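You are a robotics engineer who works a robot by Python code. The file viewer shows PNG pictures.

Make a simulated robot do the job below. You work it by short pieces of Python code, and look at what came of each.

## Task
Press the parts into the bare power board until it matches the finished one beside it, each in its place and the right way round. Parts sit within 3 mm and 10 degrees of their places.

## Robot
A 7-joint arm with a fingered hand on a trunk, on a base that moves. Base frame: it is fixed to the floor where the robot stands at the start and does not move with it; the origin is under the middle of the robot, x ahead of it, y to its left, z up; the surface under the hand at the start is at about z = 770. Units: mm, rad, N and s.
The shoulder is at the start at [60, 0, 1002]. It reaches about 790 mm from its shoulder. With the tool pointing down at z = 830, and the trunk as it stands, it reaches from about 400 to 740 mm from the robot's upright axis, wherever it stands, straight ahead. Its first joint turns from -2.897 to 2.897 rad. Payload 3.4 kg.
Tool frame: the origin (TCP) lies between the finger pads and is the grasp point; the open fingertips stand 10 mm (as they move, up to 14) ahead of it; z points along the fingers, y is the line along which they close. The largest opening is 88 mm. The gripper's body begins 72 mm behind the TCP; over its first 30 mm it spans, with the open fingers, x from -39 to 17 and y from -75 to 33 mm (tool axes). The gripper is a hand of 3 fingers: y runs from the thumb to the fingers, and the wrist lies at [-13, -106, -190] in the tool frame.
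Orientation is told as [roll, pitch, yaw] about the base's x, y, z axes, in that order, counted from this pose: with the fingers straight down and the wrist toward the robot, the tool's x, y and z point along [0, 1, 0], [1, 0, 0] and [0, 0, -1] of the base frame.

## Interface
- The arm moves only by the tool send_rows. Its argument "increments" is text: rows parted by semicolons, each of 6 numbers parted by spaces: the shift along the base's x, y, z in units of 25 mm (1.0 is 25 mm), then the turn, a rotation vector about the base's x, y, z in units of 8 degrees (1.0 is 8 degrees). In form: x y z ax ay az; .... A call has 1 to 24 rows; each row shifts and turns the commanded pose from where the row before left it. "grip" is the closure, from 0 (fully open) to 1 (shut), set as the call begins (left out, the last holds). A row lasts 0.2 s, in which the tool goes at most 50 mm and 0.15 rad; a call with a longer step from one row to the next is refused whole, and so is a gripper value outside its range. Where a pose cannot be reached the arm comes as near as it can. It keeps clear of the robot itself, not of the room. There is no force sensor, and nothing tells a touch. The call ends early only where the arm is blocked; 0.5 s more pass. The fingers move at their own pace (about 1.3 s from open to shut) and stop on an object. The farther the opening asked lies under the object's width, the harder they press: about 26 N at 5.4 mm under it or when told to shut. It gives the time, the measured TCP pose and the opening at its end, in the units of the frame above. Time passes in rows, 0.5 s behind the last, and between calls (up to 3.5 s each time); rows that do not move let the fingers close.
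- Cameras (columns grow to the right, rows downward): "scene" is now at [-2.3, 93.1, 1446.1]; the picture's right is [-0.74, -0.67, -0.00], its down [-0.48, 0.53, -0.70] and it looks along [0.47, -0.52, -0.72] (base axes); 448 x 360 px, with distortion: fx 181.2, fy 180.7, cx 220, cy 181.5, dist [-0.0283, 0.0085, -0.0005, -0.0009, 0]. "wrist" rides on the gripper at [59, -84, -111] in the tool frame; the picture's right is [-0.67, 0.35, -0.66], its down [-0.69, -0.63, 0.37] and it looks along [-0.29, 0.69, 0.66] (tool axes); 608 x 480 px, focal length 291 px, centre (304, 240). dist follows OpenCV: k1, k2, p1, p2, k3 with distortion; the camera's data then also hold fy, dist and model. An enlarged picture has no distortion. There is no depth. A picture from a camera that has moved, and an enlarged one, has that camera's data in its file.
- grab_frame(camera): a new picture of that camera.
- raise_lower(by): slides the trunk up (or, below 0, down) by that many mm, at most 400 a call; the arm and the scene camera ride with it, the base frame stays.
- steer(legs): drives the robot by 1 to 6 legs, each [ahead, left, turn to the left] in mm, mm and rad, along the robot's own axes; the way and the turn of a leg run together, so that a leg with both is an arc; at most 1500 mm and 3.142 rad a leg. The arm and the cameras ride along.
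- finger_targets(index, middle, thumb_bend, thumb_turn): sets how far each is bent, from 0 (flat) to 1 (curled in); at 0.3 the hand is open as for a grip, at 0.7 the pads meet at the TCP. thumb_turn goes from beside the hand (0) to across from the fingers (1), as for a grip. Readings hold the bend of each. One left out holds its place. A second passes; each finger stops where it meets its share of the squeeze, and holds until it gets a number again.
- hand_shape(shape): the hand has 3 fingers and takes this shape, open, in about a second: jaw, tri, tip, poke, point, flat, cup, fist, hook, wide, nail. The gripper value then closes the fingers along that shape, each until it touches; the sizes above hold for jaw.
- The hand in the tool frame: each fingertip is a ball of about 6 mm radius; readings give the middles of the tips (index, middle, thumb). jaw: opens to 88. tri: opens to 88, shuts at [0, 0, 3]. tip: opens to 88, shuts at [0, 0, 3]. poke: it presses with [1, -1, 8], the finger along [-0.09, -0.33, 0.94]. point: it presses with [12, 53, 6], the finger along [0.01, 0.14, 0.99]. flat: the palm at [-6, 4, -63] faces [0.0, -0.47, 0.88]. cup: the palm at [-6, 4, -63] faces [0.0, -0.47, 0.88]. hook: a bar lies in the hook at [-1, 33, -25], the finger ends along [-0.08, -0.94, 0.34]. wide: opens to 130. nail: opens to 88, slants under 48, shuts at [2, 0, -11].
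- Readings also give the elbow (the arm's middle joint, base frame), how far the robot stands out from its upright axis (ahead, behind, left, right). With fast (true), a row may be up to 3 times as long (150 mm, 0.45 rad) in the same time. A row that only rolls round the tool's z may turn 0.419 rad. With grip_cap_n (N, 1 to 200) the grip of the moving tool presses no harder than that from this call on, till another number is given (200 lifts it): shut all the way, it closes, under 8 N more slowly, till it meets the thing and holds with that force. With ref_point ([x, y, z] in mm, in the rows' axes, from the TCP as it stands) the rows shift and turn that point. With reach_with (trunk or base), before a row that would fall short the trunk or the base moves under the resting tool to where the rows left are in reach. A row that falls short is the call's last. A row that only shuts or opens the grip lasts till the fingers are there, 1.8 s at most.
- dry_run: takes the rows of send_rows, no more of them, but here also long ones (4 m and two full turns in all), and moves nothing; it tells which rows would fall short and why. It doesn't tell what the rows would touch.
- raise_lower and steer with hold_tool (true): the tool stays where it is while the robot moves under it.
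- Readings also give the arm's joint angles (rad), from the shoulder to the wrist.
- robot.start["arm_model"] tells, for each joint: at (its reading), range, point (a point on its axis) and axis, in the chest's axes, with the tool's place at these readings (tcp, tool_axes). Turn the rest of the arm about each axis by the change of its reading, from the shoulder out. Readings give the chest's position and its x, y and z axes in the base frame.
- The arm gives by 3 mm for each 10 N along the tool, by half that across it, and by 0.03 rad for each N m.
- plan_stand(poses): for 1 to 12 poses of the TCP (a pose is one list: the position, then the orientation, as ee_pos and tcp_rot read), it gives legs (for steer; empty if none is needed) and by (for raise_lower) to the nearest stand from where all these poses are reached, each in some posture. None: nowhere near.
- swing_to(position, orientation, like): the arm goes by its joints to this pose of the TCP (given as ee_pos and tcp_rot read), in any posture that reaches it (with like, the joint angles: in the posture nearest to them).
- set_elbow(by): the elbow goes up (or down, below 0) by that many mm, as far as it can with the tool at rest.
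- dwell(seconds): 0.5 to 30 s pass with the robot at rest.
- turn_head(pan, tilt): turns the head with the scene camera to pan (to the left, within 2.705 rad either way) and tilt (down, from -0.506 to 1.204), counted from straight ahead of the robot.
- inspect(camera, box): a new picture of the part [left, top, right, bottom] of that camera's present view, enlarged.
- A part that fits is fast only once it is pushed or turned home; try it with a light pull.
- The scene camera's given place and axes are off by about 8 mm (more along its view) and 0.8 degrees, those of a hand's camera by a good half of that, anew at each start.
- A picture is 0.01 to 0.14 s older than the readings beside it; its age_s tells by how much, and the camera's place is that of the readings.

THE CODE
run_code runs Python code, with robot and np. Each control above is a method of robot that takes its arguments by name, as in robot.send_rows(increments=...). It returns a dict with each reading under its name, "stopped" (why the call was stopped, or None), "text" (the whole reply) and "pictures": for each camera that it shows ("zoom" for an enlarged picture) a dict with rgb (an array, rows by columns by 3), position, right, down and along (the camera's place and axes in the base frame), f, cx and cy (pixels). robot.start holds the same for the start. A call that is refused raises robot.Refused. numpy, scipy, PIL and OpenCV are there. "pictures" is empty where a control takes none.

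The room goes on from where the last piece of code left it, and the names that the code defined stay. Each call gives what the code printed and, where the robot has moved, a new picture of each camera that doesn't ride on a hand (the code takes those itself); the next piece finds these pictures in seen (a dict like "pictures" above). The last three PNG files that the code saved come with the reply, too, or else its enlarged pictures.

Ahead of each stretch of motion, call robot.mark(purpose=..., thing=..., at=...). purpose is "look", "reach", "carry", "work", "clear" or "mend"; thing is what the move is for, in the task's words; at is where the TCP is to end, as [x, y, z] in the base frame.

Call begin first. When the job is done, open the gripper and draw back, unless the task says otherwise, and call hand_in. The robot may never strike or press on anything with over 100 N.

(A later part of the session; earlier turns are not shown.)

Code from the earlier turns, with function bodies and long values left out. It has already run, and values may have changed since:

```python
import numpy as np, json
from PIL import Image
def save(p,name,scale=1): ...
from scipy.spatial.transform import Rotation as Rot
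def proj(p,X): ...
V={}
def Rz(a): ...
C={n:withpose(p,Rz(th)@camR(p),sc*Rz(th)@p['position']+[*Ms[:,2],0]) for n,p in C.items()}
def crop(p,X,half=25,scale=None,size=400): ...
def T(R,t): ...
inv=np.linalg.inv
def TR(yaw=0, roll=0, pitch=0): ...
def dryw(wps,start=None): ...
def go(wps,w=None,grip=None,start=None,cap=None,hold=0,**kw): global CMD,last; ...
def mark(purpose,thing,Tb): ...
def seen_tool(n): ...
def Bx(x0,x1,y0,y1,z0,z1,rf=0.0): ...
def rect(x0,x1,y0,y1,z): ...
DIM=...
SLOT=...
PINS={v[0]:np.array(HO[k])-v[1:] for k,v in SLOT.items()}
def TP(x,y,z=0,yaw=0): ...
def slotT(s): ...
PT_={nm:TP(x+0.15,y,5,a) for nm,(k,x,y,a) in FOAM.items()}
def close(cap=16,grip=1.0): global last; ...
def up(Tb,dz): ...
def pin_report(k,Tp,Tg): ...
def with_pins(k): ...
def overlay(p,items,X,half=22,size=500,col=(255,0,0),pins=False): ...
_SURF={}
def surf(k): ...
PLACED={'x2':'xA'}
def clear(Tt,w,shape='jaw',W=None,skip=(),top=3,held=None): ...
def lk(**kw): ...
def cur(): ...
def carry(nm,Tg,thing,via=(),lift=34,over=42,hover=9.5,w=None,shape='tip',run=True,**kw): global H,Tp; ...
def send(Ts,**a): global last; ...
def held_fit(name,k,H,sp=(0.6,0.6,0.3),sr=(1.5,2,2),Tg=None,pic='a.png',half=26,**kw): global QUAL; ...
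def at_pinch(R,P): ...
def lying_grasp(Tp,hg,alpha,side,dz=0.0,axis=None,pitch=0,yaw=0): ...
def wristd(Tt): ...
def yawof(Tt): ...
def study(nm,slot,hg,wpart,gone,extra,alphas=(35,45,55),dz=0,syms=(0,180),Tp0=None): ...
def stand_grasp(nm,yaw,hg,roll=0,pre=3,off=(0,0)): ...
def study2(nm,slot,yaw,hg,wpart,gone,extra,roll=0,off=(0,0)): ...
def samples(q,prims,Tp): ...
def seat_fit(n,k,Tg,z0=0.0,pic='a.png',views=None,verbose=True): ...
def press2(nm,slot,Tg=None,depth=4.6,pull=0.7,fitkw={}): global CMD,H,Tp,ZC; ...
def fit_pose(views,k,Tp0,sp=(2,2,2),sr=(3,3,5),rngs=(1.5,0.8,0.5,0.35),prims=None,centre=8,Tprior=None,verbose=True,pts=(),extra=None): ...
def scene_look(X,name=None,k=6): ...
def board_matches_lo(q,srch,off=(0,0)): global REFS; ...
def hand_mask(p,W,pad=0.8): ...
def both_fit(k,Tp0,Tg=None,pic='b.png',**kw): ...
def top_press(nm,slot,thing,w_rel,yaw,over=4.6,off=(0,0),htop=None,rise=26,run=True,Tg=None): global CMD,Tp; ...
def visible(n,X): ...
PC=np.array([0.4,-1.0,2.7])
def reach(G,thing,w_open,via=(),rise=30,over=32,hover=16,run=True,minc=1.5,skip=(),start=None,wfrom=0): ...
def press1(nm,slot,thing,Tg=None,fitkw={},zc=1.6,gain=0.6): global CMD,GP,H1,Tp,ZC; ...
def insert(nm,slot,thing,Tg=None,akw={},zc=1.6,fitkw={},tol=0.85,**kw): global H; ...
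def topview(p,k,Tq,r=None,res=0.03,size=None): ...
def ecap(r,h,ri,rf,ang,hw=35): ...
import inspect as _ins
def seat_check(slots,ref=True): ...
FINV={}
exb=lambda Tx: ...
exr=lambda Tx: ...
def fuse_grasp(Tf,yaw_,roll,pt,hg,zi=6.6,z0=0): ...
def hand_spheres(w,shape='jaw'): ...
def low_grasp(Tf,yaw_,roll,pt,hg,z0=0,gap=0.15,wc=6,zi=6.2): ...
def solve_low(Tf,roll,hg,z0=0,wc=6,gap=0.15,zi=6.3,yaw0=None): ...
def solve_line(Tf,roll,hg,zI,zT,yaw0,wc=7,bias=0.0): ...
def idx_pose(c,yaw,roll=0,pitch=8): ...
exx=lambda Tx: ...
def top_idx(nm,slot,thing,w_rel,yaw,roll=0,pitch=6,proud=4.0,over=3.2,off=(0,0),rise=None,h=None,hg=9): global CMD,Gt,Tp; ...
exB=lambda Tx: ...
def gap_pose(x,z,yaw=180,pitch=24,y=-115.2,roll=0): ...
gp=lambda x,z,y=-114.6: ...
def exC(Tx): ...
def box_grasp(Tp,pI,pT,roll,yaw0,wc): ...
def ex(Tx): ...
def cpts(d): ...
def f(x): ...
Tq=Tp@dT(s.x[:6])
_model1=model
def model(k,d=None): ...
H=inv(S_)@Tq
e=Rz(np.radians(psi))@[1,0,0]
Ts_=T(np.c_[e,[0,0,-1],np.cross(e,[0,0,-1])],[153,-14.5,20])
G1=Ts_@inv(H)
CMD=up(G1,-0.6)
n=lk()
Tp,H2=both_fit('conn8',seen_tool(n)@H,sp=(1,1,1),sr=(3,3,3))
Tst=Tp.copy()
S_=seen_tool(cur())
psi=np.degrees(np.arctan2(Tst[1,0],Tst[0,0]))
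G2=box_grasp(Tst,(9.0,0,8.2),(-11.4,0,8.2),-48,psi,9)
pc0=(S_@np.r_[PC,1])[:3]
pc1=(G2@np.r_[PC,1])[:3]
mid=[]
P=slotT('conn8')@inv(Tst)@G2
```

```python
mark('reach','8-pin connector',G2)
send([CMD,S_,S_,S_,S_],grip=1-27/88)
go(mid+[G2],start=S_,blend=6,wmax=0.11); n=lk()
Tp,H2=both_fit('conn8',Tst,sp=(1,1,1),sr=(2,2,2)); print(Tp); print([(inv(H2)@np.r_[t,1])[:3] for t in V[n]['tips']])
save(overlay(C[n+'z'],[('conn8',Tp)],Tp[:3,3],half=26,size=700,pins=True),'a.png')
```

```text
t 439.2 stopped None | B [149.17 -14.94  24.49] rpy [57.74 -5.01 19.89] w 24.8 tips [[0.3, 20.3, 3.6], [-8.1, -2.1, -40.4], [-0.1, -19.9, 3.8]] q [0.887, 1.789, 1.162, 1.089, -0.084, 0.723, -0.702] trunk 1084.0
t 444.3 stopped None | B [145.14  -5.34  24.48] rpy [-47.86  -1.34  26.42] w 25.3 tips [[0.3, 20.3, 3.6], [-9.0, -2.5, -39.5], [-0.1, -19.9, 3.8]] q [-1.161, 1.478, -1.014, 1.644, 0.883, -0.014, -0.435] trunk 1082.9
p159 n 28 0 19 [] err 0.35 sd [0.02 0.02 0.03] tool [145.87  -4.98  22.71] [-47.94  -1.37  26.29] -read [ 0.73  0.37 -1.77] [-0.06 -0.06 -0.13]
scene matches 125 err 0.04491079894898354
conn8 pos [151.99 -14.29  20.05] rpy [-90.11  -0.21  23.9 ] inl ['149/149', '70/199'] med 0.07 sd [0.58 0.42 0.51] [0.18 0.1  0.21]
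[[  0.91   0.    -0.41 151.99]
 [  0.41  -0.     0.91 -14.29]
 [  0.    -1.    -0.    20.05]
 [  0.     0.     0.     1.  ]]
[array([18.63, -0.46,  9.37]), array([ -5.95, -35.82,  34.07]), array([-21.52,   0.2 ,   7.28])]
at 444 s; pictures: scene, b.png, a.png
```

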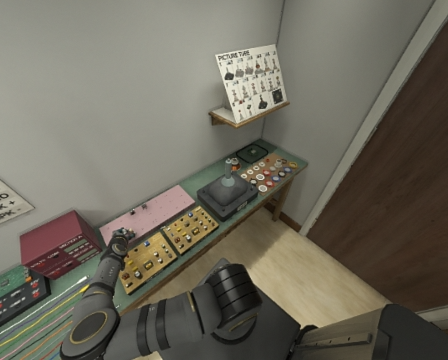

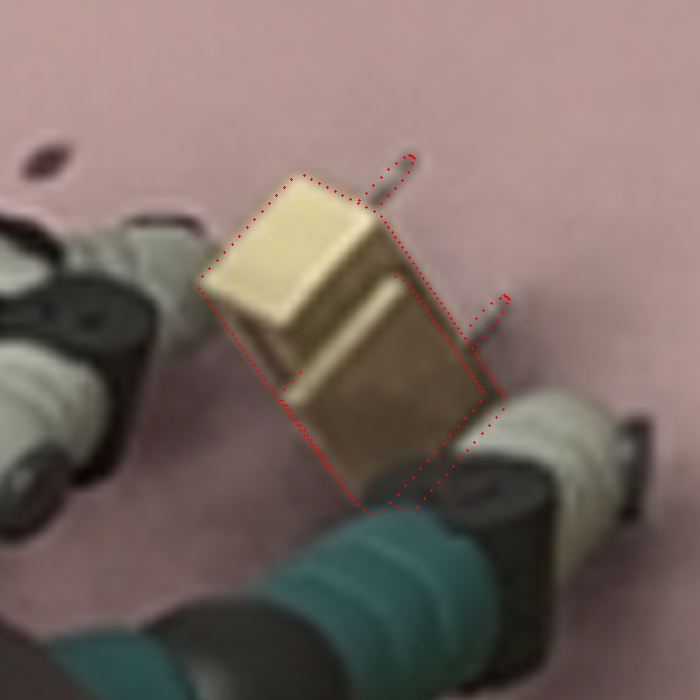

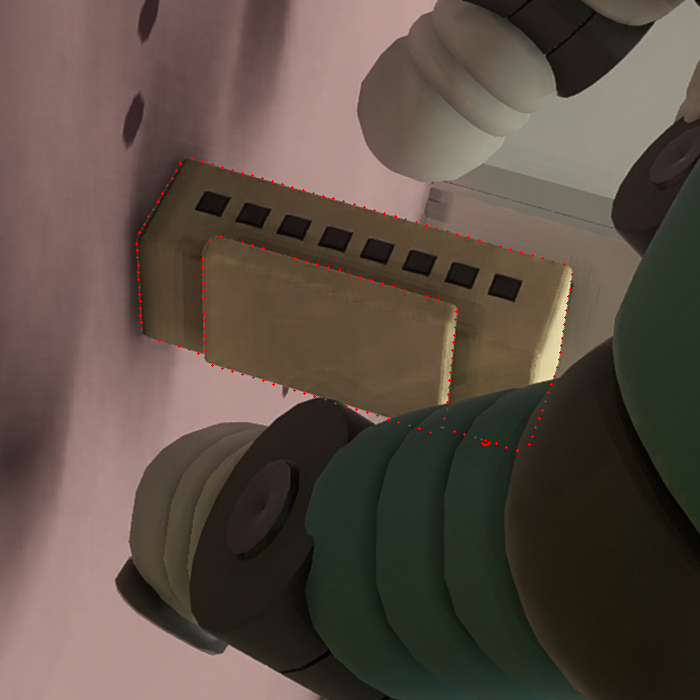

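```python
c_=[(inv(H2)@np.r_[t,1])[:3] for t in ([0.4,10.3,3.4],[0.2,-9.3,2.5])]; print(c_)
PT_['conn8']=Tp.copy()
if c_[0][2]<9.2 and abs(c_[0][1])<1.5:
    close(9); n=lk()
    Tp,H=both_fit('conn8',Tp,sp=(1.5,1.5,1.5),sr=(4,4,4),rngs=(1.5,0.8,0.4)); print(Tp); print([(inv(H)@np.r_[t,1])[:3] for t in V[n]['tips']])
    save(overlay(C[n+'z'],[('conn8',Tp)],Tp[:3,3],half=26,size=700,pins=True),'a.png')
```

```text
[array([ 8.63, -0.31,  9.17]), array([-10.99,  -0.67,   8.89])]
t 446.0 stopped None | B [145.03  -5.26  24.18] rpy [-47.86  -1.46  26.42] w 5.7 tips [[1.6, 8.0, 3.2], [-6.4, -3.3, -45.1], [-0.5, -9.4, 2.2]] q [-1.161, 1.478, -1.012, 1.644, 0.885, -0.016, -0.435] trunk 1082.9
p160 n 30 0 19 [] err 0.29 sd [0.02 0.02 0.03] tool [145.72  -4.96  22.45] [-47.93  -1.4   26.3 ] -read [ 0.69  0.3  -1.73] [-0.09  0.02 -0.12]
scene matches 125 err 0.043333891130792786
conn8 pos [151.76 -15.15  20.59] rpy [-92.53  -3.07  15.98] inl ['70/99', '30/134'] med 0.13 sd [0.97 0.6  1.06] [0.37 0.24 0.33]
[[  0.96   0.06  -0.27 151.76]
 [  0.27  -0.03   0.96 -15.15]
 [  0.05  -1.    -0.04  20.59]
 [  0.     0.     0.     1.  ]]
[array([ 5.11,  1.04, 11.68]), array([-10.33, -39.05,  37.75]), array([-11.82,  -1.5 ,   7.78])]
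at 446 s; pictures: scene, b.png, a.png
```

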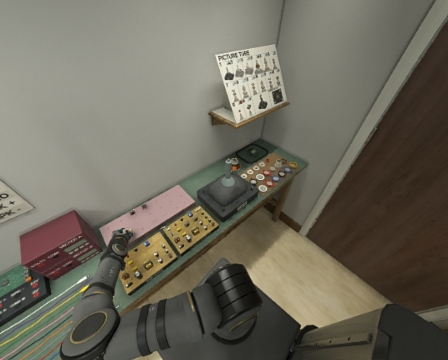

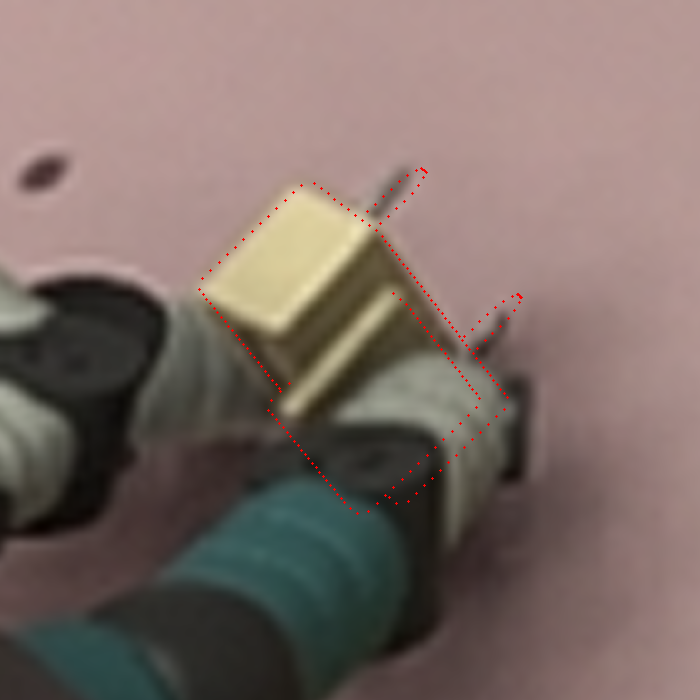

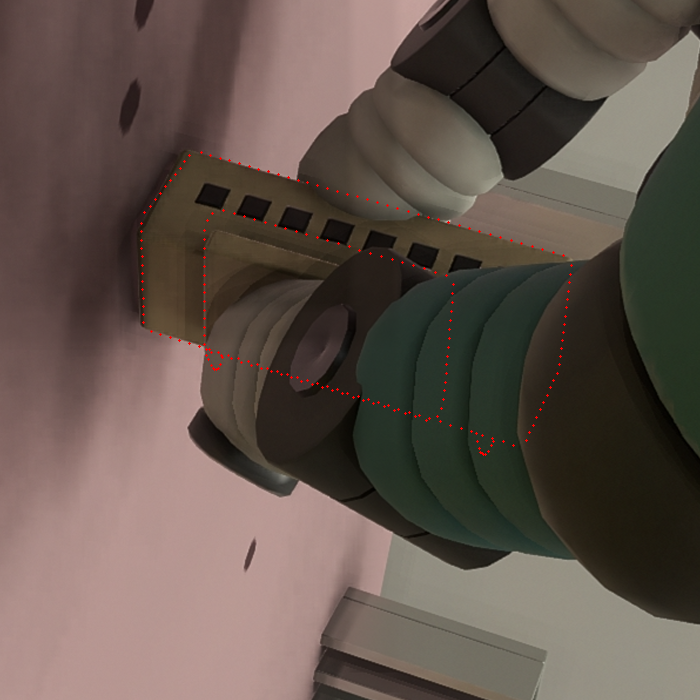

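```python
q=crop(C['p159z'],PT_['conn8'][:3,3],26,size=700)
def onplane(q,uv,Tq,z):
    d=q['along']+(uv[0]-q['cx'])/q['f']*q['right']+(uv[1]-q['cy'])/q['f']*q['down']; a=inv(Tq); o=(a@np.r_[q['position'],1])[:3]; d=a[:3,:3]@d
    return o+d*(z-o[2])/d[2]
for uv in [(213,204),(253,215),(294,227),(335,239),(376,251),(419,263),(462,275),(506,287),(195,213),(206,190),(231,196),(221,219)]: print(onplane(q,uv,PT_['conn8'],10.9))
```

```text
[ 0.62 11.08 10.9 ]
[ 0.66  7.99 10.9 ]
[ 0.65  4.83 10.9 ]
[ 0.63  1.7  10.9 ]
[ 0.62 -1.4  10.9 ]
[ 0.65 -4.61 10.9 ]
[ 0.69 -7.78 10.9 ]
[  0.75 -10.99  10.9 ]
[-0.66 11.94 10.9 ]
[ 1.71 12.09 10.9 ]
[ 1.81 10.17 10.9 ]
[-0.52  9.98 10.9 ]
at 446 s; pictures: none, as the robot has not moved
```

```python
def model(k,d=None):
    if k=='conn8': return [Bx(-4.4,4.4,-14.95,14.95,0,10.9,0.3),Bx(-6.5,-4.4,-8.9,8.9,2.0,13.85,0.2)]+[rect(-1.0,1.3,y-1,y+1,11.25) for y in np.linspace(-11,11,8)]
    return _model1(k,d)
T159=fit_pose([C['p159z']],'conn8',PT_['conn8'],sp=(.3,.3,.3),sr=(1,1,1),rngs=(0.4,0.3))
Tp,H=both_fit('conn8',PT_['conn8']@TP(0.5,0,0,0),sp=(0.7,0.5,0.5),sr=(1.5,2,1.5),rngs=(0.6,0.4,0.3)); print(Tp); print([(inv(H)@np.r_[t,1])[:3] for t in V[n]['tips']])
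save(overlay(C[n+'z'],[('conn8',Tp)],Tp[:3,3],half=22,size=900,pins=True),'a.png')
```

```text
conn8 pos [152.07 -14.32  20.06] rpy [-90.16  -0.17  23.75] inl ['221/245'] med 0.05 sd [0.47 0.4  0.42] [0.16 0.07 0.2 ]
scene matches 125 err 0.05163663192794875
conn8 pos [151.68 -14.6   20.65] rpy [-90.45  -0.62  22.42] inl ['142/191', '21/132'] med 0.10 sd [0.63 0.85 0.61] [0.23 0.1  0.26]
[[  0.92   0.01  -0.38 151.68]
 [  0.38  -0.     0.92 -14.6 ]
 [  0.01  -1.    -0.01  20.65]
 [  0.     0.     0.     1.  ]]
[array([ 6.3 ,  1.32, 10.44]), array([ -7.56, -37.08,  39.73]), array([-11.05,  -0.66,   8.58])]
at 446 s; pictures: b.png, a.png
```

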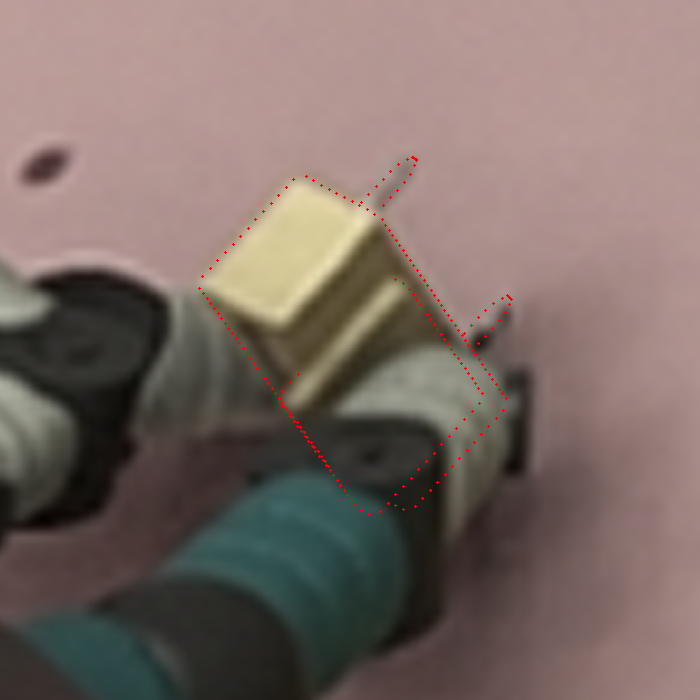

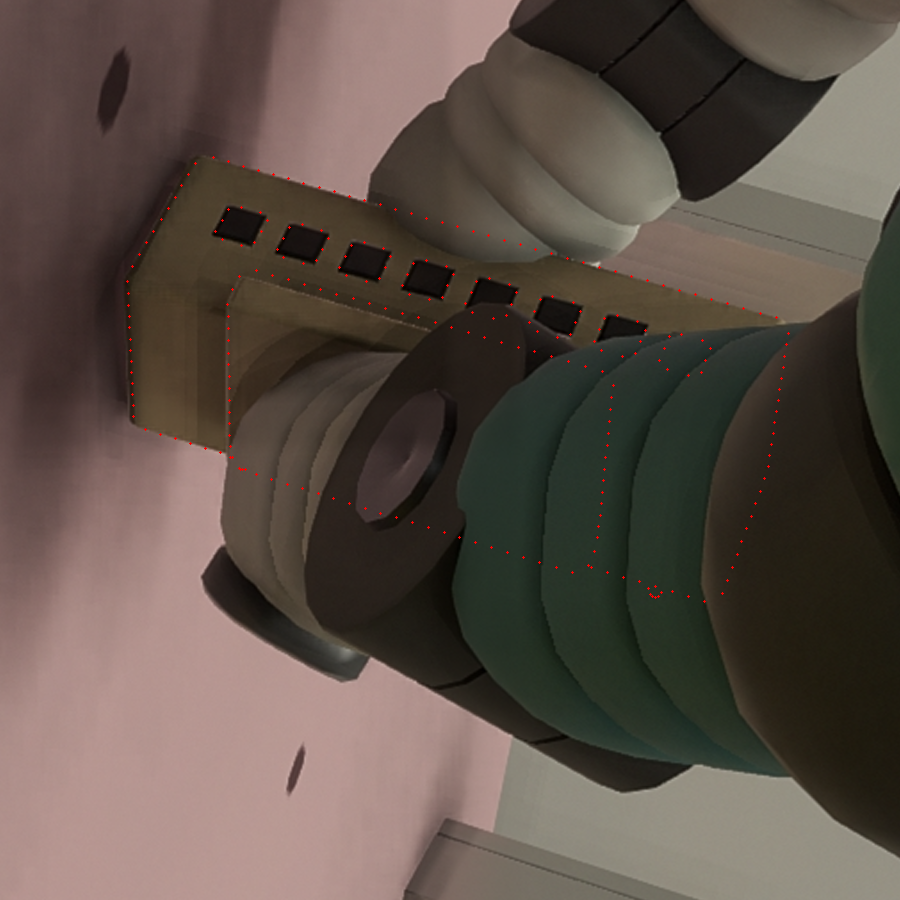

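```python
Tg=slotT('conn8'); S_=seen_tool(cur()); Gp=Tg@inv(H); print(Tg,yawof(Gp),wristd(Gp),clear(up(Gp,3.5),9,'tip',skip=('conn8',),top=4))
via=[T(TR(14,-10,-2),[125,-35,75])]
carry('conn8',Tg,'8-pin connector',via=via,lift=26,over=40,hover=10,run=False)
print(SLOT['conn8'],{s:PLACED.get(s) for s in SLOT})
q=FINV['conn8']; save(overlay(q,[('conn8',TP(0,-232,0,0)@Tg)],(Tg@[0,0,6,1])[:3]+[0,-232,0],half=26,size=700),'b.png')
```

```text
[[  1.   0.   0.  57.]
 [  0.   1.   0. -83.]
 [  0.   0.   1.   0.]
 [  0.   0.   0.   1.]] -1 371 [(3.2, 'board', 'nail'), (21.8, 'fin', 'mcurl'), (21.9, 'gA', 'tprox'), (23.7, 'F_conn2', 'mcurl')]
clear [(4.0, 'board', 'held'), (12.7, 'foam', 'held'), (22.2, 'relay', 'held'), (23.7, 'gA', 'tprox')]
every row is in reach
NOT RUN
('conn8', 57, -83) {'conn2': 'conn2', 'fuse': 'fuse', 'ntc': 'ntc', 'relay': 'relay', 'conn8': None, 'mov': 'mov', 'x1': 'xB', 'hs1': None, 'hs2': None, 'g1': None, 'g2': 'gA', 'g3': 'gB', 'choke': 'choke', 'x2': 'xA', 'b1': 'bB', 'b2': 'bA', 'trafo': 'trafo', 'big': 'big', 'bridge': 'bridge', 'drum': 'drum'}
at 446 s; pictures: scene, b.png
```

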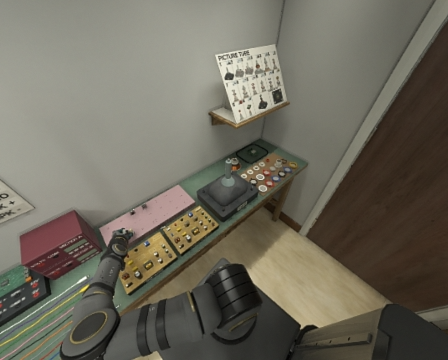

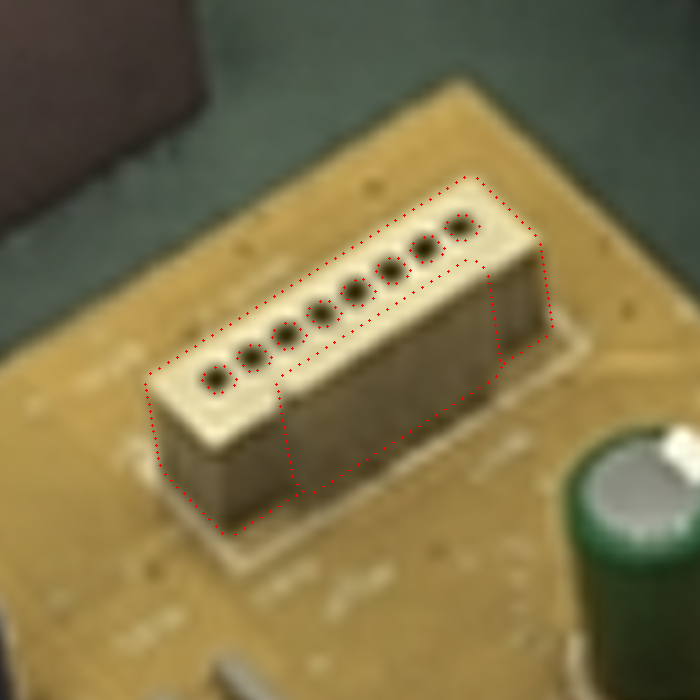

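```python
H2=carry('conn8',Tg,'8-pin connector',via=via,lift=26,over=40,hover=10,prims=with_pins('conn8'),sp=(0.7,0.7,0.7),sr=(2,3,2))
Tb,Hb=both_fit('conn8',Tp,Tg=Tg); print(inv(Tg)@Tp,inv(Tg)@Tb)
```

```text
clear [(4.0, 'board', 'held'), (12.7, 'foam', 'held'), (22.2, 'relay', 'held'), (23.7, 'gA', 'tprox')]
every row is in reach
t 450.7 stopped None | B [ 54.68 -84.87  21.84] rpy [42.39 -4.1  -0.68] w 6.0 tips [[0.7, 7.9, 2.9], [-7.8, -1.5, -48.9], [-0.5, -9.4, 2.2]] q [1.395, 1.461, 0.969, 2.002, -0.419, -0.049, -0.353] trunk 1083.8
p161 n 291 31 16 [] err 0.08 sd [0.03 0.02 0.02] tool [ 55.29 -85.77  21.64] [42.38 -4.04 -0.72] -read [ 0.62 -0.91 -0.21] [-0.02  0.06 -0.04]
conn8 pos [ 55.96 -83.59  10.89] rpy [-0.44  3.8   4.73] inl ['95/202'] med 0.10 sd [0.74 0.76 0.83] [0.45 0.14 0.42]
p161 inl 0.48 pos [ 55.5  -83.7   11.23] rpy [-0.11  5.28  6.04] change [-1.64  0.2   0.77] [-0.13  5.42  5.98]
  quality 0.44 in-hand change [-1.17  0.31  0.43] [-0.35  3.92  4.67]
  pin tips minus holes [[-2.34, -0.71, 4.82], [-0.52, -0.63, 4.99]]
scene matches 153 err 0.05366558647748944
conn8 pos [ 56.04 -83.46  10.69] rpy [0.   4.48 5.74] inl ['95/200', '58/235'] med 0.19 sd [0.73 0.69 0.82] [0.28 0.09 0.26]
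  pin tips minus holes [[-2.53, -0.56, 4.7], [-0.33, -0.45, 4.7]]
[[ 0.99 -0.08  0.07 -1.04]
 [ 0.08  1.    0.01 -0.59]
 [-0.07 -0.01  1.   10.89]
 [ 0.    0.    0.    1.  ]] [[ 0.99 -0.1   0.08 -0.96]
 [ 0.1   0.99  0.01 -0.46]
 [-0.08  0.    1.   10.69]
 [ 0.    0.    0.    1.  ]]
at 451 s; pictures: scene, a.png, b.png
```

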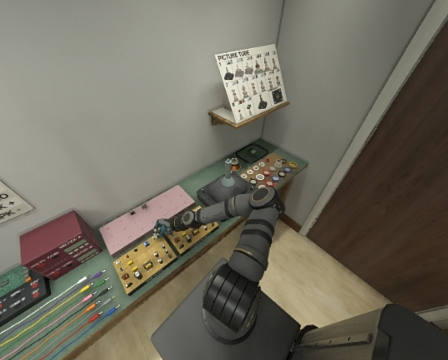

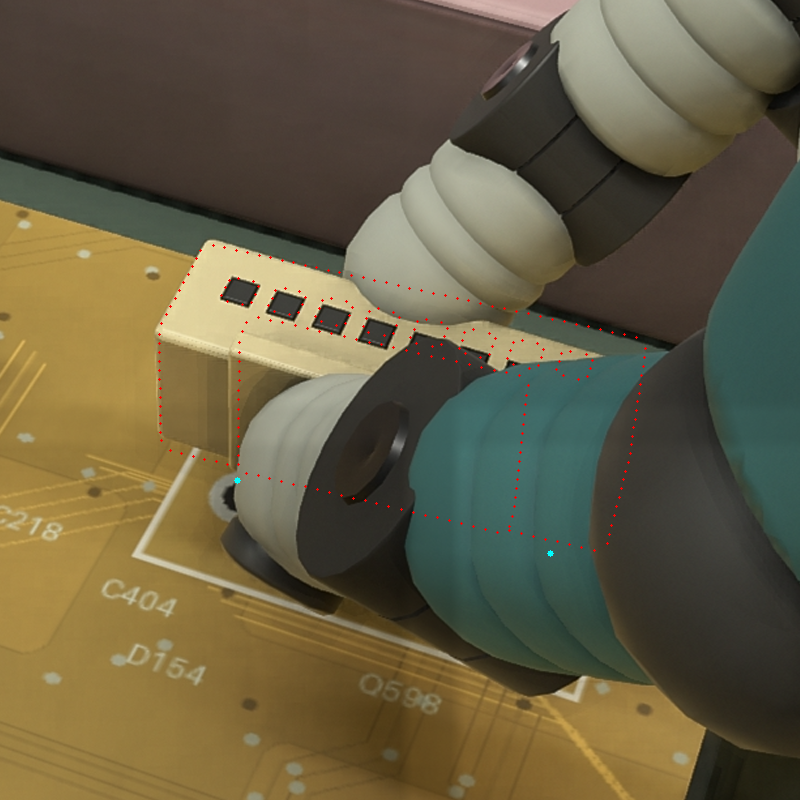

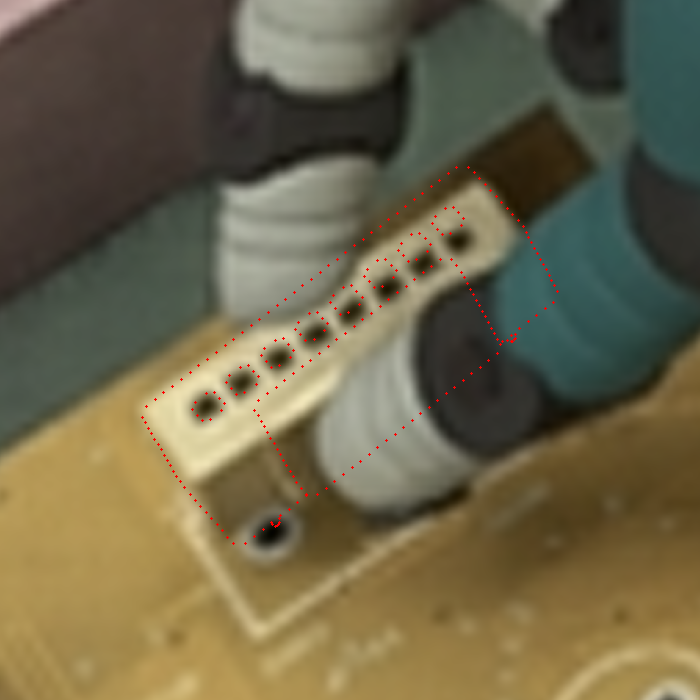

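```python
from scipy import ndimage as ndi
SOCK=np.c_[np.full(8,0.0),np.linspace(11,-11,8),np.full(8,11.3)]
def blobs(q,amin,amax,thr=0.55):
    g=q['rgb'].astype(np.float32).mean(2); s=q['f']/((q['X']-q['position'])@q['along']); bg=ndi.grey_closing(g,size=(int(3.4*s),)*2)
    L,nl=ndi.label(g<thr*bg); out=[]
    for i in range(1,nl+1):
        m=L==i; a=m.sum()/s**2
        if amin<a<amax:
            yy,xx=np.nonzero(m); w=(bg-g)[m]; out.append(((xx*w).sum()/w.sum()+.5,(yy*w).sum()/w.sum()+.5,a))
    return np.array(out),s
def c8fit(n,T0,Tg=None,scene=True,tol=1.5,sp=(1,1,1),sr=(3,3,3),nw=4):
    X=(T0@[0,0,8,1])[:3]; vs=[C[n+'z']]
    if scene: qs=scene_look(X); qs['Ttool']=seen_tool(n); qs['tips']=V[n]['tips']; vs.append(qs)
    pts=[]; Tq=T0
    for it in range(2):
        pts=[]
        for j,p in enumerate(vs):
            q=crop(p,X,22,size=700); q['X']=X; B,s=blobs(q,1.0,5.5,0.55 if j==0 else 0.62)
            for P in (SOCK[:nw] if j==0 else SOCK):
                uv=proj(q,(Tq@np.r_[P,1])[:3]); d=np.linalg.norm(B[:,:2]-uv,axis=1)/s
                if d.min()<tol: pts.append((q,P,B[d.argmin(),:2],0.06 if j==0 else 0.2))
        Tq=fit_pose(vs,'conn8',Tq,Tprior=T0,sp=sp,sr=sr,rngs=(0.4,0.3),pts=pts,prims=with_pins('conn8')[:2]+with_pins('conn8')[10:],verbose=it==1)
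    print(len(pts),'sockets, residual',[round(float(np.linalg.norm(proj(q,(Tq@np.r_[P,1])[:3])-uv))/16,2) for q,P,uv,_ in pts])
    if Tg is not None: pin_report('conn8',Tq,Tg)
    Image.fromarray(np.hstack([overlay(p,[('conn8',Tq)],X,half=21,size=750,pins=True)['rgb'] for p in vs])).save('a.png')
    return Tq,inv(seen_tool(n))@Tq
n=cur(); Tp,H2=c8fit(n,seen_tool(n)@H,Tg); print(inv(H)@H2)
```

```text
scene matches 150 err 0.05514036791225582
conn8 pos [ 56.37 -83.06   9.92] rpy [1.06 0.32 0.42] inl ['73/96', '37/122'] med 0.10 sd [0.66 0.77 0.59] [0.15 0.06 0.17]
12 sockets, residual [0.01, 0.01, 0.01, 0.01, 0.07, 0.05, 0.05, 0.05, 0.08, 0.1, 0.04, 0.04]
  pin tips minus holes [[-0.74, 0.05, 4.13], [-0.58, 0.05, 3.72]]
[[ 1.   -0.01  0.01 -0.77]
 [ 0.01  1.   -0.02  0.84]
 [-0.01  0.02  1.   -0.54]
 [ 0.    0.    0.    1.  ]]
at 451 s; pictures: a.png
```

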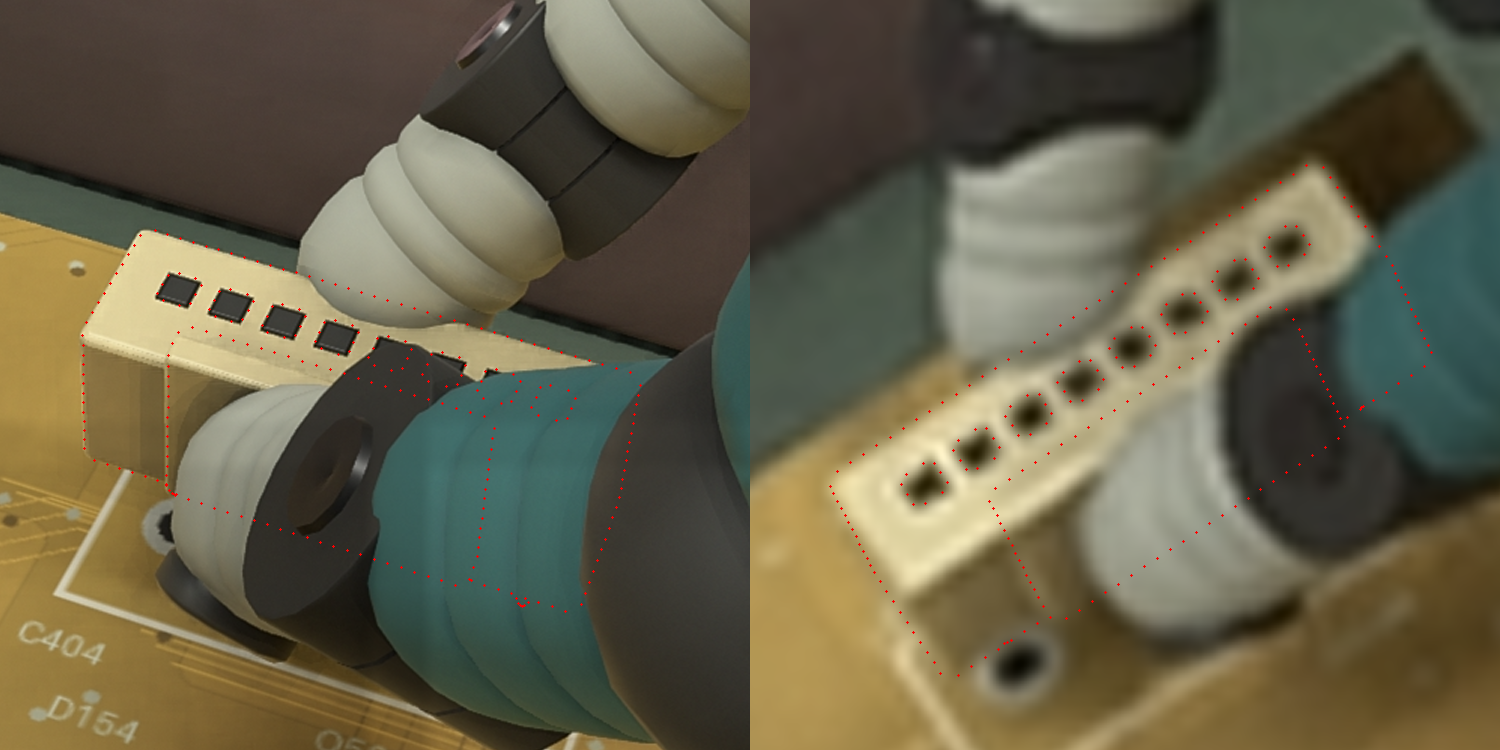

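```python
H=H2
go([up(Tg,7.3)@inv(H)],start=seen_tool(cur()),nmin=3); n=lk()
Tp,H2=c8fit(n,seen_tool(n)@H,Tg,sp=(0.5,0.5,0.4),sr=(0.8,0.8,0.8)); print(inv(H)@H2)
```

```text
t 451.6 stopped None | B [ 56.15 -85.4   19.74] rpy [41.65 -4.15 -1.14] w 6.1 tips [[0.7, 7.9, 2.9], [-7.8, -1.5, -48.9], [-0.5, -9.4, 2.2]] q [1.379, 1.452, 0.956, 2.005, -0.414, -0.075, -0.351] trunk 1083.8
p162 n 278 30 16 [] err 0.08 sd [0.03 0.02 0.02] tool [ 55.83 -84.96  18.74] [41.69 -4.1  -1.15] -read [-0.33  0.44 -1.  ] [ 0.04  0.05 -0.01]
scene matches 150 err 0.05314657729575775
conn8 pos [ 56.83 -82.41   7.04] rpy [0.31 0.64 0.06] inl ['74/98', '44/125'] med 0.09 sd [0.45 0.53 0.41] [0.13 0.05 0.15]
12 sockets, residual [0.01, 0.01, 0.01, 0.02, 0.05, 0.02, 0.04, 0.1, 0.02, 0.04, 0.1, 0.1]
  pin tips minus holes [[-0.25, 0.63, 1.1], [-0.23, 0.63, 0.98]]
[[ 1.   -0.    0.01 -0.11]
 [ 0.    1.    0.   -0.  ]
 [-0.01 -0.    1.    0.04]
 [ 0.    0.    0.    1.  ]]
at 452 s; pictures: scene, a.png
```

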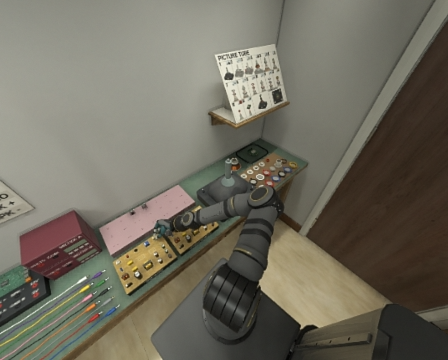

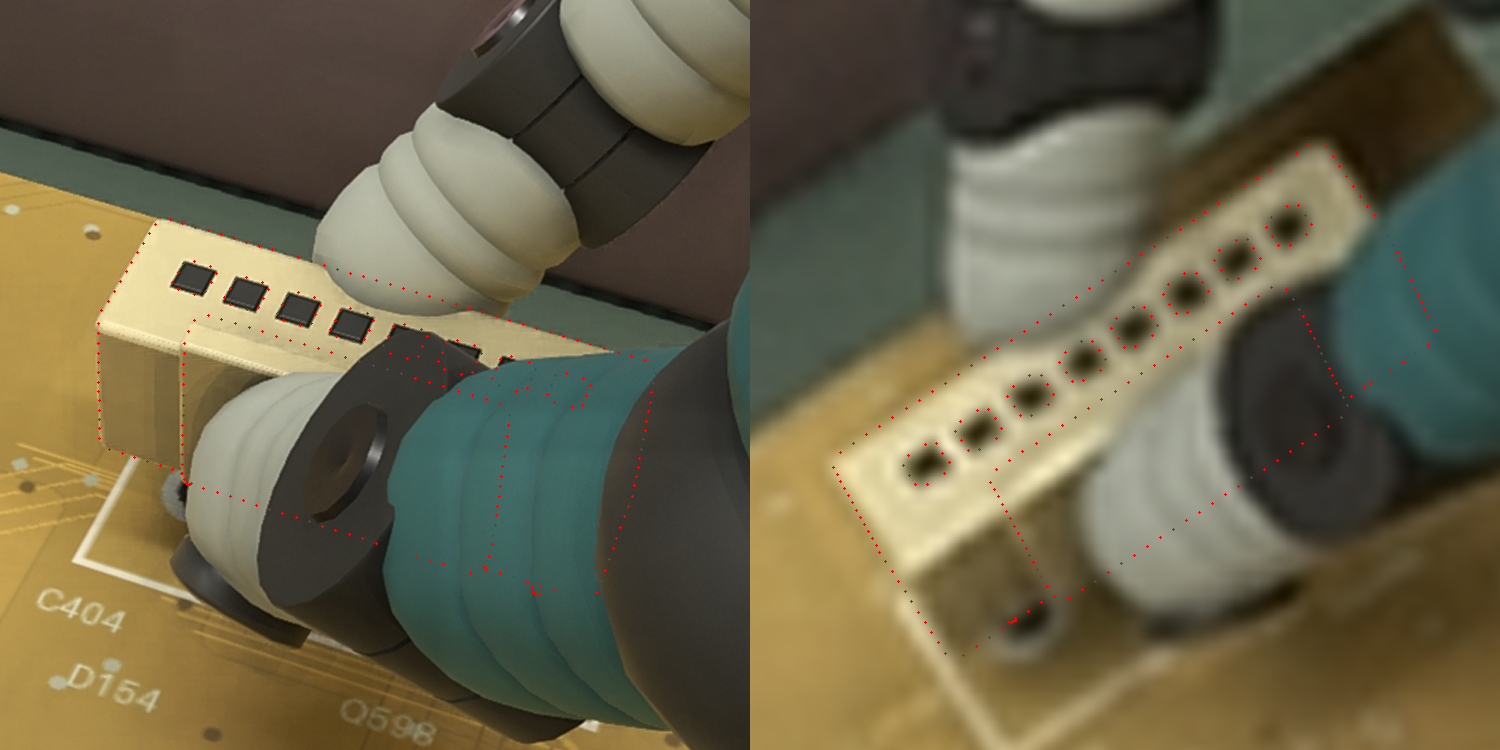

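```python
H=H2; S_=seen_tool(cur()); GP=Tg@inv(H); GP[:2,3]=S_[:2,3]+0.7*(GP[:2,3]-S_[:2,3]); mark('work','8-pin connector',GP); ZC=2.2
send([S_]+[up(GP,z) for z in np.linspace(6.7,ZC,4)]); CMD=up(GP,ZC); n=lk(k=2)
Tp,H1=c8fit(n,seen_tool(n)@H,Tg,sp=(0.6,0.6,1.2),sr=(3,3,2)); print(inv(H)@H1,(seen_tool(n)-CMD)[:3,3])
```

```text
t 452.8 stopped None | B [ 55.33 -86.1   16.24] rpy [41.08 -4.9  -1.14] w 6.4 tips [[0.7, 7.9, 2.9], [-7.8, -1.5, -48.9], [0.2, -9.2, 1.6]] q [1.379, 1.464, 0.949, 2.004, -0.428, -0.091, -0.363] trunk 1083.9
p163 n 259 29 16 [] err 0.07 sd [0.03 0.02 0.02] tool [ 55.86 -85.51  15.36] [41.08 -4.91 -1.11] -read [ 0.53  0.59 -0.88] [ 0.   -0.01  0.03]
scene matches 149 err 0.058757100071500104
conn8 pos [ 56.78 -82.87   4.3 ] rpy [-0.39  0.99 -0.24] inl ['74/100', '42/123'] med 0.09 sd [0.61 0.68 0.55] [0.15 0.06 0.16]
12 sockets, residual [0.01, 0.01, 0.02, 0.01, 0.03, 0.04, 0.08, 0.07, 0.06, 0.11, 0.02, 0.07]
  pin tips minus holes [[-0.28, 0.08, -1.77], [-0.37, 0.08, -1.62]]
[[ 1.    0.    0.02 -0.25]
 [-0.    1.    0.    0.2 ]
 [-0.02 -0.    1.    0.66]
 [ 0.    0.    0.    1.  ]] [ 0.01 -0.17  1.46]
at 453 s; pictures: scene, a.png
```

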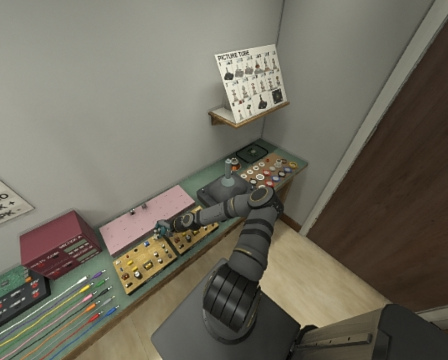

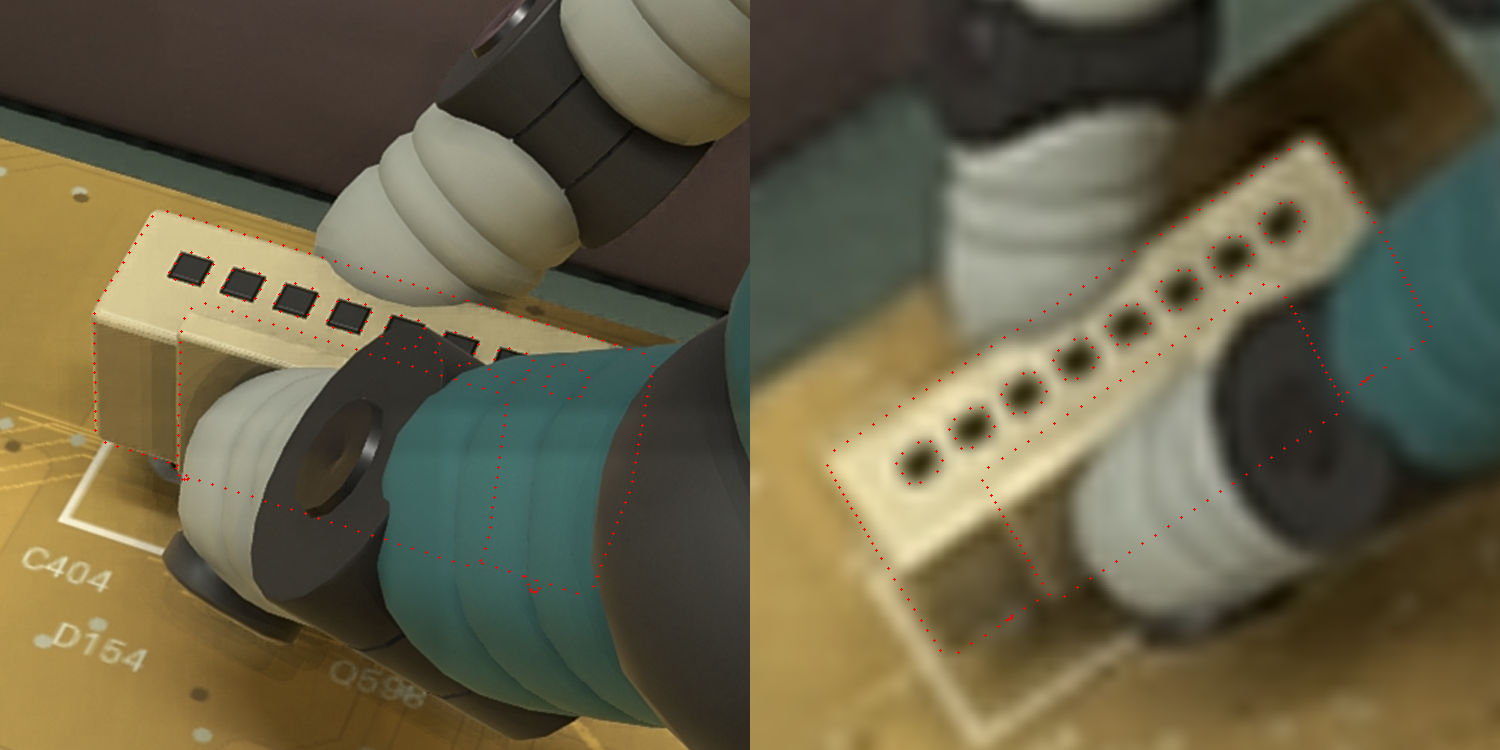

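```python
PT_['conn8']=Tg.copy()
for yaw,pitch,ox in ((0,6,1.3),(0,10,1.3),(0,14,1.5),(30,10,1.3)):
    Gt=idx_pose((Tg@[ox,0,11.1,1])[:3],yaw,5,pitch); P_,R_,N_=hand_spheres(0,'tip'); Pw=P_@Gt[:3,:3].T+Gt[:3,3]-Tg[:3,3]
    b=np.array([[-6.5,-4.4],[-8.9,8.9],[2,13.85]]); d=np.linalg.norm(np.maximum(np.maximum(b[:,0]-Pw,Pw-b[:,1]),0),axis=1)-R_
    o=np.argsort(d)[:5]; print(yaw,pitch,[(N_[i],round(d[i],1)) for i in o],clear(Gt,0,'tip',skip=('conn8',)),wristd(Gt))
```

```text
0 6 [('tdist', np.float64(-1.9)), ('ttip', np.float64(-1.6)), ('tdist', np.float64(0.9)), ('itip', np.float64(2.2)), ('idist', np.float64(2.2))] [(10.1, 'board', 'nail'), (29.4, 'gA', 'tprox'), (32.1, 'relay', 'tdist')] 355
0 10 [('tdist', np.float64(-1.4)), ('ttip', np.float64(-1.1)), ('tdist', np.float64(1.4)), ('itip', np.float64(2.1)), ('idist', np.float64(2.1))] [(10.5, 'board', 'itip'), (31.5, 'gA', 'tprox'), (31.8, 'foam', 'imid')] 368
0 14 [('tdist', np.float64(-0.9)), ('ttip', np.float64(-0.6)), ('tdist', np.float64(1.9)), ('itip', np.float64(2.3)), ('idist', np.float64(2.3))] [(10.4, 'board', 'itip'), (30.3, 'foam', 'imid'), (32.4, 'relay', 'tdist')] 381
30 10 [('tdist', np.float64(-1.8)), ('ttip', np.float64(-1.5)), ('tdist', np.float64(0.6)), ('itip', np.float64(2.7)), ('idist', np.float64(2.7))] [(10.5, 'board', 'itip'), (26.4, 'relay', 'imid'), (31.5, 'fin', 'nail')] 394
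at 453 s; pictures: none, as the robot has not moved
```

```python
for yaw,roll,pitch,ox in ((90,0,6,1.2),(80,0,6,1.2),(90,-8,6,1.2),(90,8,6,1.0),(70,0,8,1.5),(95,0,6,1.0)):
    Gt=idx_pose((Tg@[ox,0,11.1,1])[:3],yaw,roll,pitch); P_,R_,N_=hand_spheres(0,'tip'); Pw=P_@Gt[:3,:3].T+Gt[:3,3]-Tg[:3,3]
    b=np.array([[-6.5,-4.4],[-8.9,8.9],[2,13.85]]); d=np.linalg.norm(np.maximum(np.maximum(b[:,0]-Pw,Pw-b[:,1]),0),axis=1)-R_
    b=np.array([[-4.4,4.4],[-15,15],[0,10.9]]); d2=np.linalg.norm(np.maximum(np.maximum(b[:,0]-Pw,Pw-b[:,1]),0),axis=1)-R_
    o=np.argsort(d)[:3];o2=np.argsort(d2)[:4]; print(yaw,roll,[(N_[i],float(round(d[i],1))) for i in o],[(N_[i],float(round(d2[i],1))) for i in o2],clear(Gt,0,'tip',skip=('conn8',)),wristd(Gt))
```

```text
90 0 [('tdist', 1.7), ('itip', 1.9), ('idist', 1.9)] [('nail', -0.4), ('nail', -0.4), ('itip', -0.1), ('idist', -0.1)] [(10.5, 'board', 'nail'), (15.3, 'relay', 'imid'), (28.2, 'fin', 'nail')] 457
80 0 [('tdist', 0.3), ('ttip', 0.6), ('tdist', 2.2)] [('nail', -0.4), ('nail', -0.4), ('nail', -0.2), ('itip', -0.1)] [(10.5, 'board', 'nail'), (15.7, 'relay', 'imid'), (27.7, 'fin', 'nail')] 442
90 -8 [('tdist', 1.6), ('itip', 1.9), ('idist', 1.9)] [('nail', -0.6), ('nail', -0.1), ('itip', 0.1), ('idist', 0.1)] [(10.3, 'board', 'nail'), (15.3, 'relay', 'imid'), (28.2, 'fin', 'nail')] 430
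90 8 [('itip', 1.6), ('idist', 1.6), ('tdist', 1.6)] [('nail', -0.6), ('itip', -0.3), ('idist', -0.3), ('nail', -0.1)] [(9.9, 'board', 'nail'), (15.2, 'relay', 'imid'), (28.0, 'fin', 'nail')] 486
70 0 [('tdist', -0.5), ('ttip', -0.2), ('tdist', 1.5)] [('itip', -0.2), ('idist', -0.2), ('nail', 0.1), ('nail', 0.4)] [(10.7, 'board', 'itip'), (16.4, 'relay', 'imid'), (27.6, 'fin', 'nail')] 428
95 0 [('itip', 1.5), ('idist', 1.5), ('idist', 1.9)] [('nail', -0.4), ('nail', -0.4), ('itip', -0.1), ('idist', -0.1)] [(10.5, 'board', 'nail'), (15.2, 'relay', 'imid'), (28.1, 'fin', 'nail')] 465
at 453 s; pictures: none, as the robot has not moved
```

```python
top_idx('conn8','conn8','8-pin connector',20,88,roll=-4,pitch=11,proud=4.3,off=(1.0,0),rise=23,h=11.0)
```

```text
[(19.9, 'gA', 'tprox'), (22.8, 'fin', 'mcurl')] [(9.2, 'board', 'nail'), (21.3, 'gA', 'tprox')] [(9.6, 'board', 'itip'), (13.2, 'relay', 'imid'), (27.9, 'fin', 'nail')] every row is in reach
t 454.5 stopped None | B [ 56.57 -84.65  15.74] rpy [40.96 -4.9  -1.14] w 19.4 tips [[-0.9, 16.0, 2.5], [-7.3, -2.8, -40.7], [-0.1, -16.5, 2.1]] q [1.379, 1.464, 0.949, 2.002, -0.428, -0.089, -0.363] trunk 1083.8
t 455.6 stopped None | B [ 56.95 -85.41  38.14] rpy [40.27 -5.24  0.35] w 19.4 tips [[-0.9, 16.0, 2.5], [-7.1, -3.6, -39.0], [-0.1, -16.5, 2.1]] q [1.384, 1.381, 0.984, 2.042, -0.401, -0.066, -0.342] trunk 1083.8
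t 459.2 stopped None | B [ 59.98 -86.36  30.75] rpy [-4.33 10.95 87.26] w 0.0 tips [[2.0, 2.4, 2.7], [-6.8, -1.4, -47.8], [-0.6, -5.9, 3.4]] q [0.993, 1.299, 1.119, 1.663, -0.892, 0.799, -1.138] trunk 1081.1
p164 n 278 33 10 [] err 0.08 sd [0.04 0.03 0.03] tool [ 59.83 -85.93  30.35] [-4.4  10.89 87.24] -read [-0.15  0.44 -0.39] [ 0.06 -0.07 -0.01]
SEAT conn8 [-0.09  0.24  4.19] [-0.86 -0.03 -0.51] quality 0.78
t 461.2 stopped None | B [ 59.07 -85.36  21.34] rpy [-4.56 10.83 87.15] w 0.0 tips [[2.8, 0.0, 2.5], [-7.1, -2.4, -40.4], [-1.0, -9.0, 3.8]] q [0.979, 1.318, 1.1, 1.655, -0.901, 0.778, -1.14] trunk 1080.9
p165 n 263 29 12 [] err 0.08 sd [0.04 0.03 0.03] tool [ 59.52 -84.11  20.36] [-4.53 10.75 87.15] -read [ 0.46  1.26 -0.99] [ 0.08  0.03 -0.  ]
SEAT conn8 [-0.1   0.03 -0.59] [ 0.24 -0.38 -0.48] quality 0.87
hand above command [0.03 1.43 3.24]
at 461 s; pictures: scene, b.png, a.png
```

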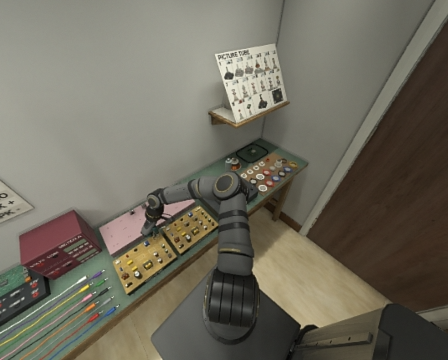

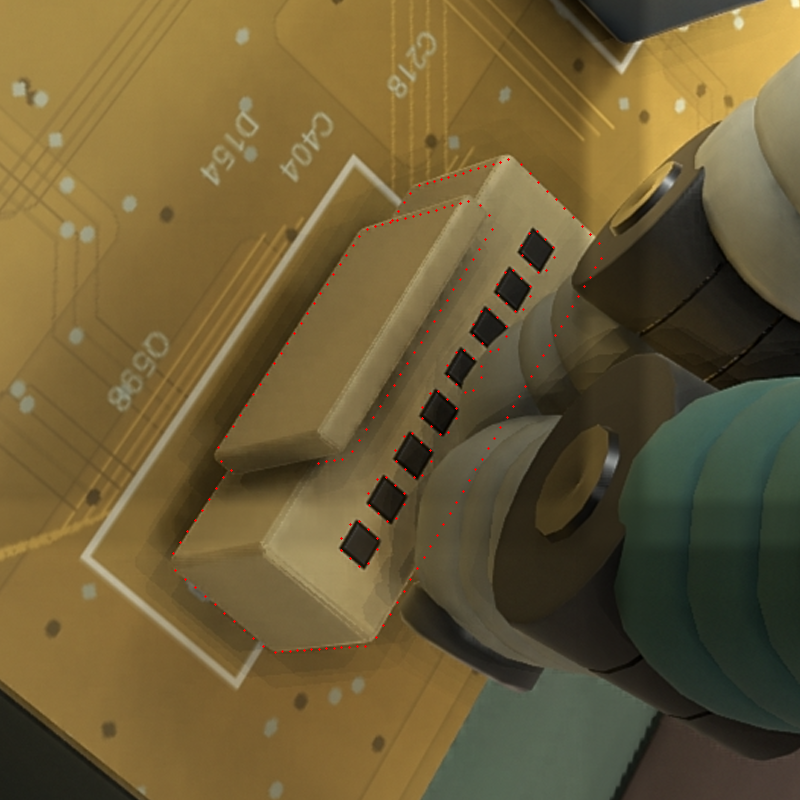

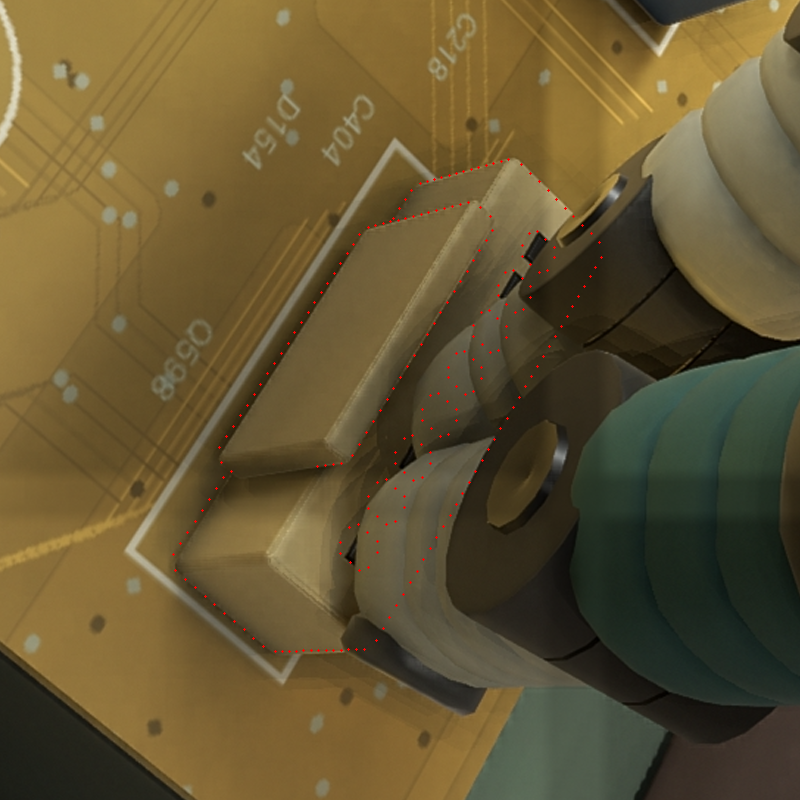

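```python
print(PLACED.get('conn8')); PLACED['conn8']='conn8'; PT_['conn8']=slotT('conn8')
Tc=PT_['gC']; print(Tc, DIM['g'],PINS['g'],slotT('g1'))
X=(Tc@[0,0,8,1])[:3]; qs=scene_look(X); save(overlay(qs,[('g',Tc)],X,half=28,size=700,pins=True),'b.png')
print(proj(C['p165'],X),C['p165']['rgb'].shape); save(C['p165'],'a.png')
```

```text
conn8
[[  -0.92    0.35   -0.17  102.6 ]
 [   0.19    0.03   -0.98 -125.24]
 [  -0.34   -0.93   -0.1   -23.28]
 [   0.      0.      0.      1.  ]] [6.2, 20, 4.5, 35] [[ 0.    2.75]
 [ 0.   -2.75]] [[  1.   0.   0.  22.]
 [  0.   1.   0. -86.]
 [  0.   0.   1.   0.]
 [  0.   0.   0.   1.]]
scene matches 146 err 0.05995069575378696
[525.5  586.94] (740, 1216, 3)
at 461 s; pictures: b.png, a.png
```

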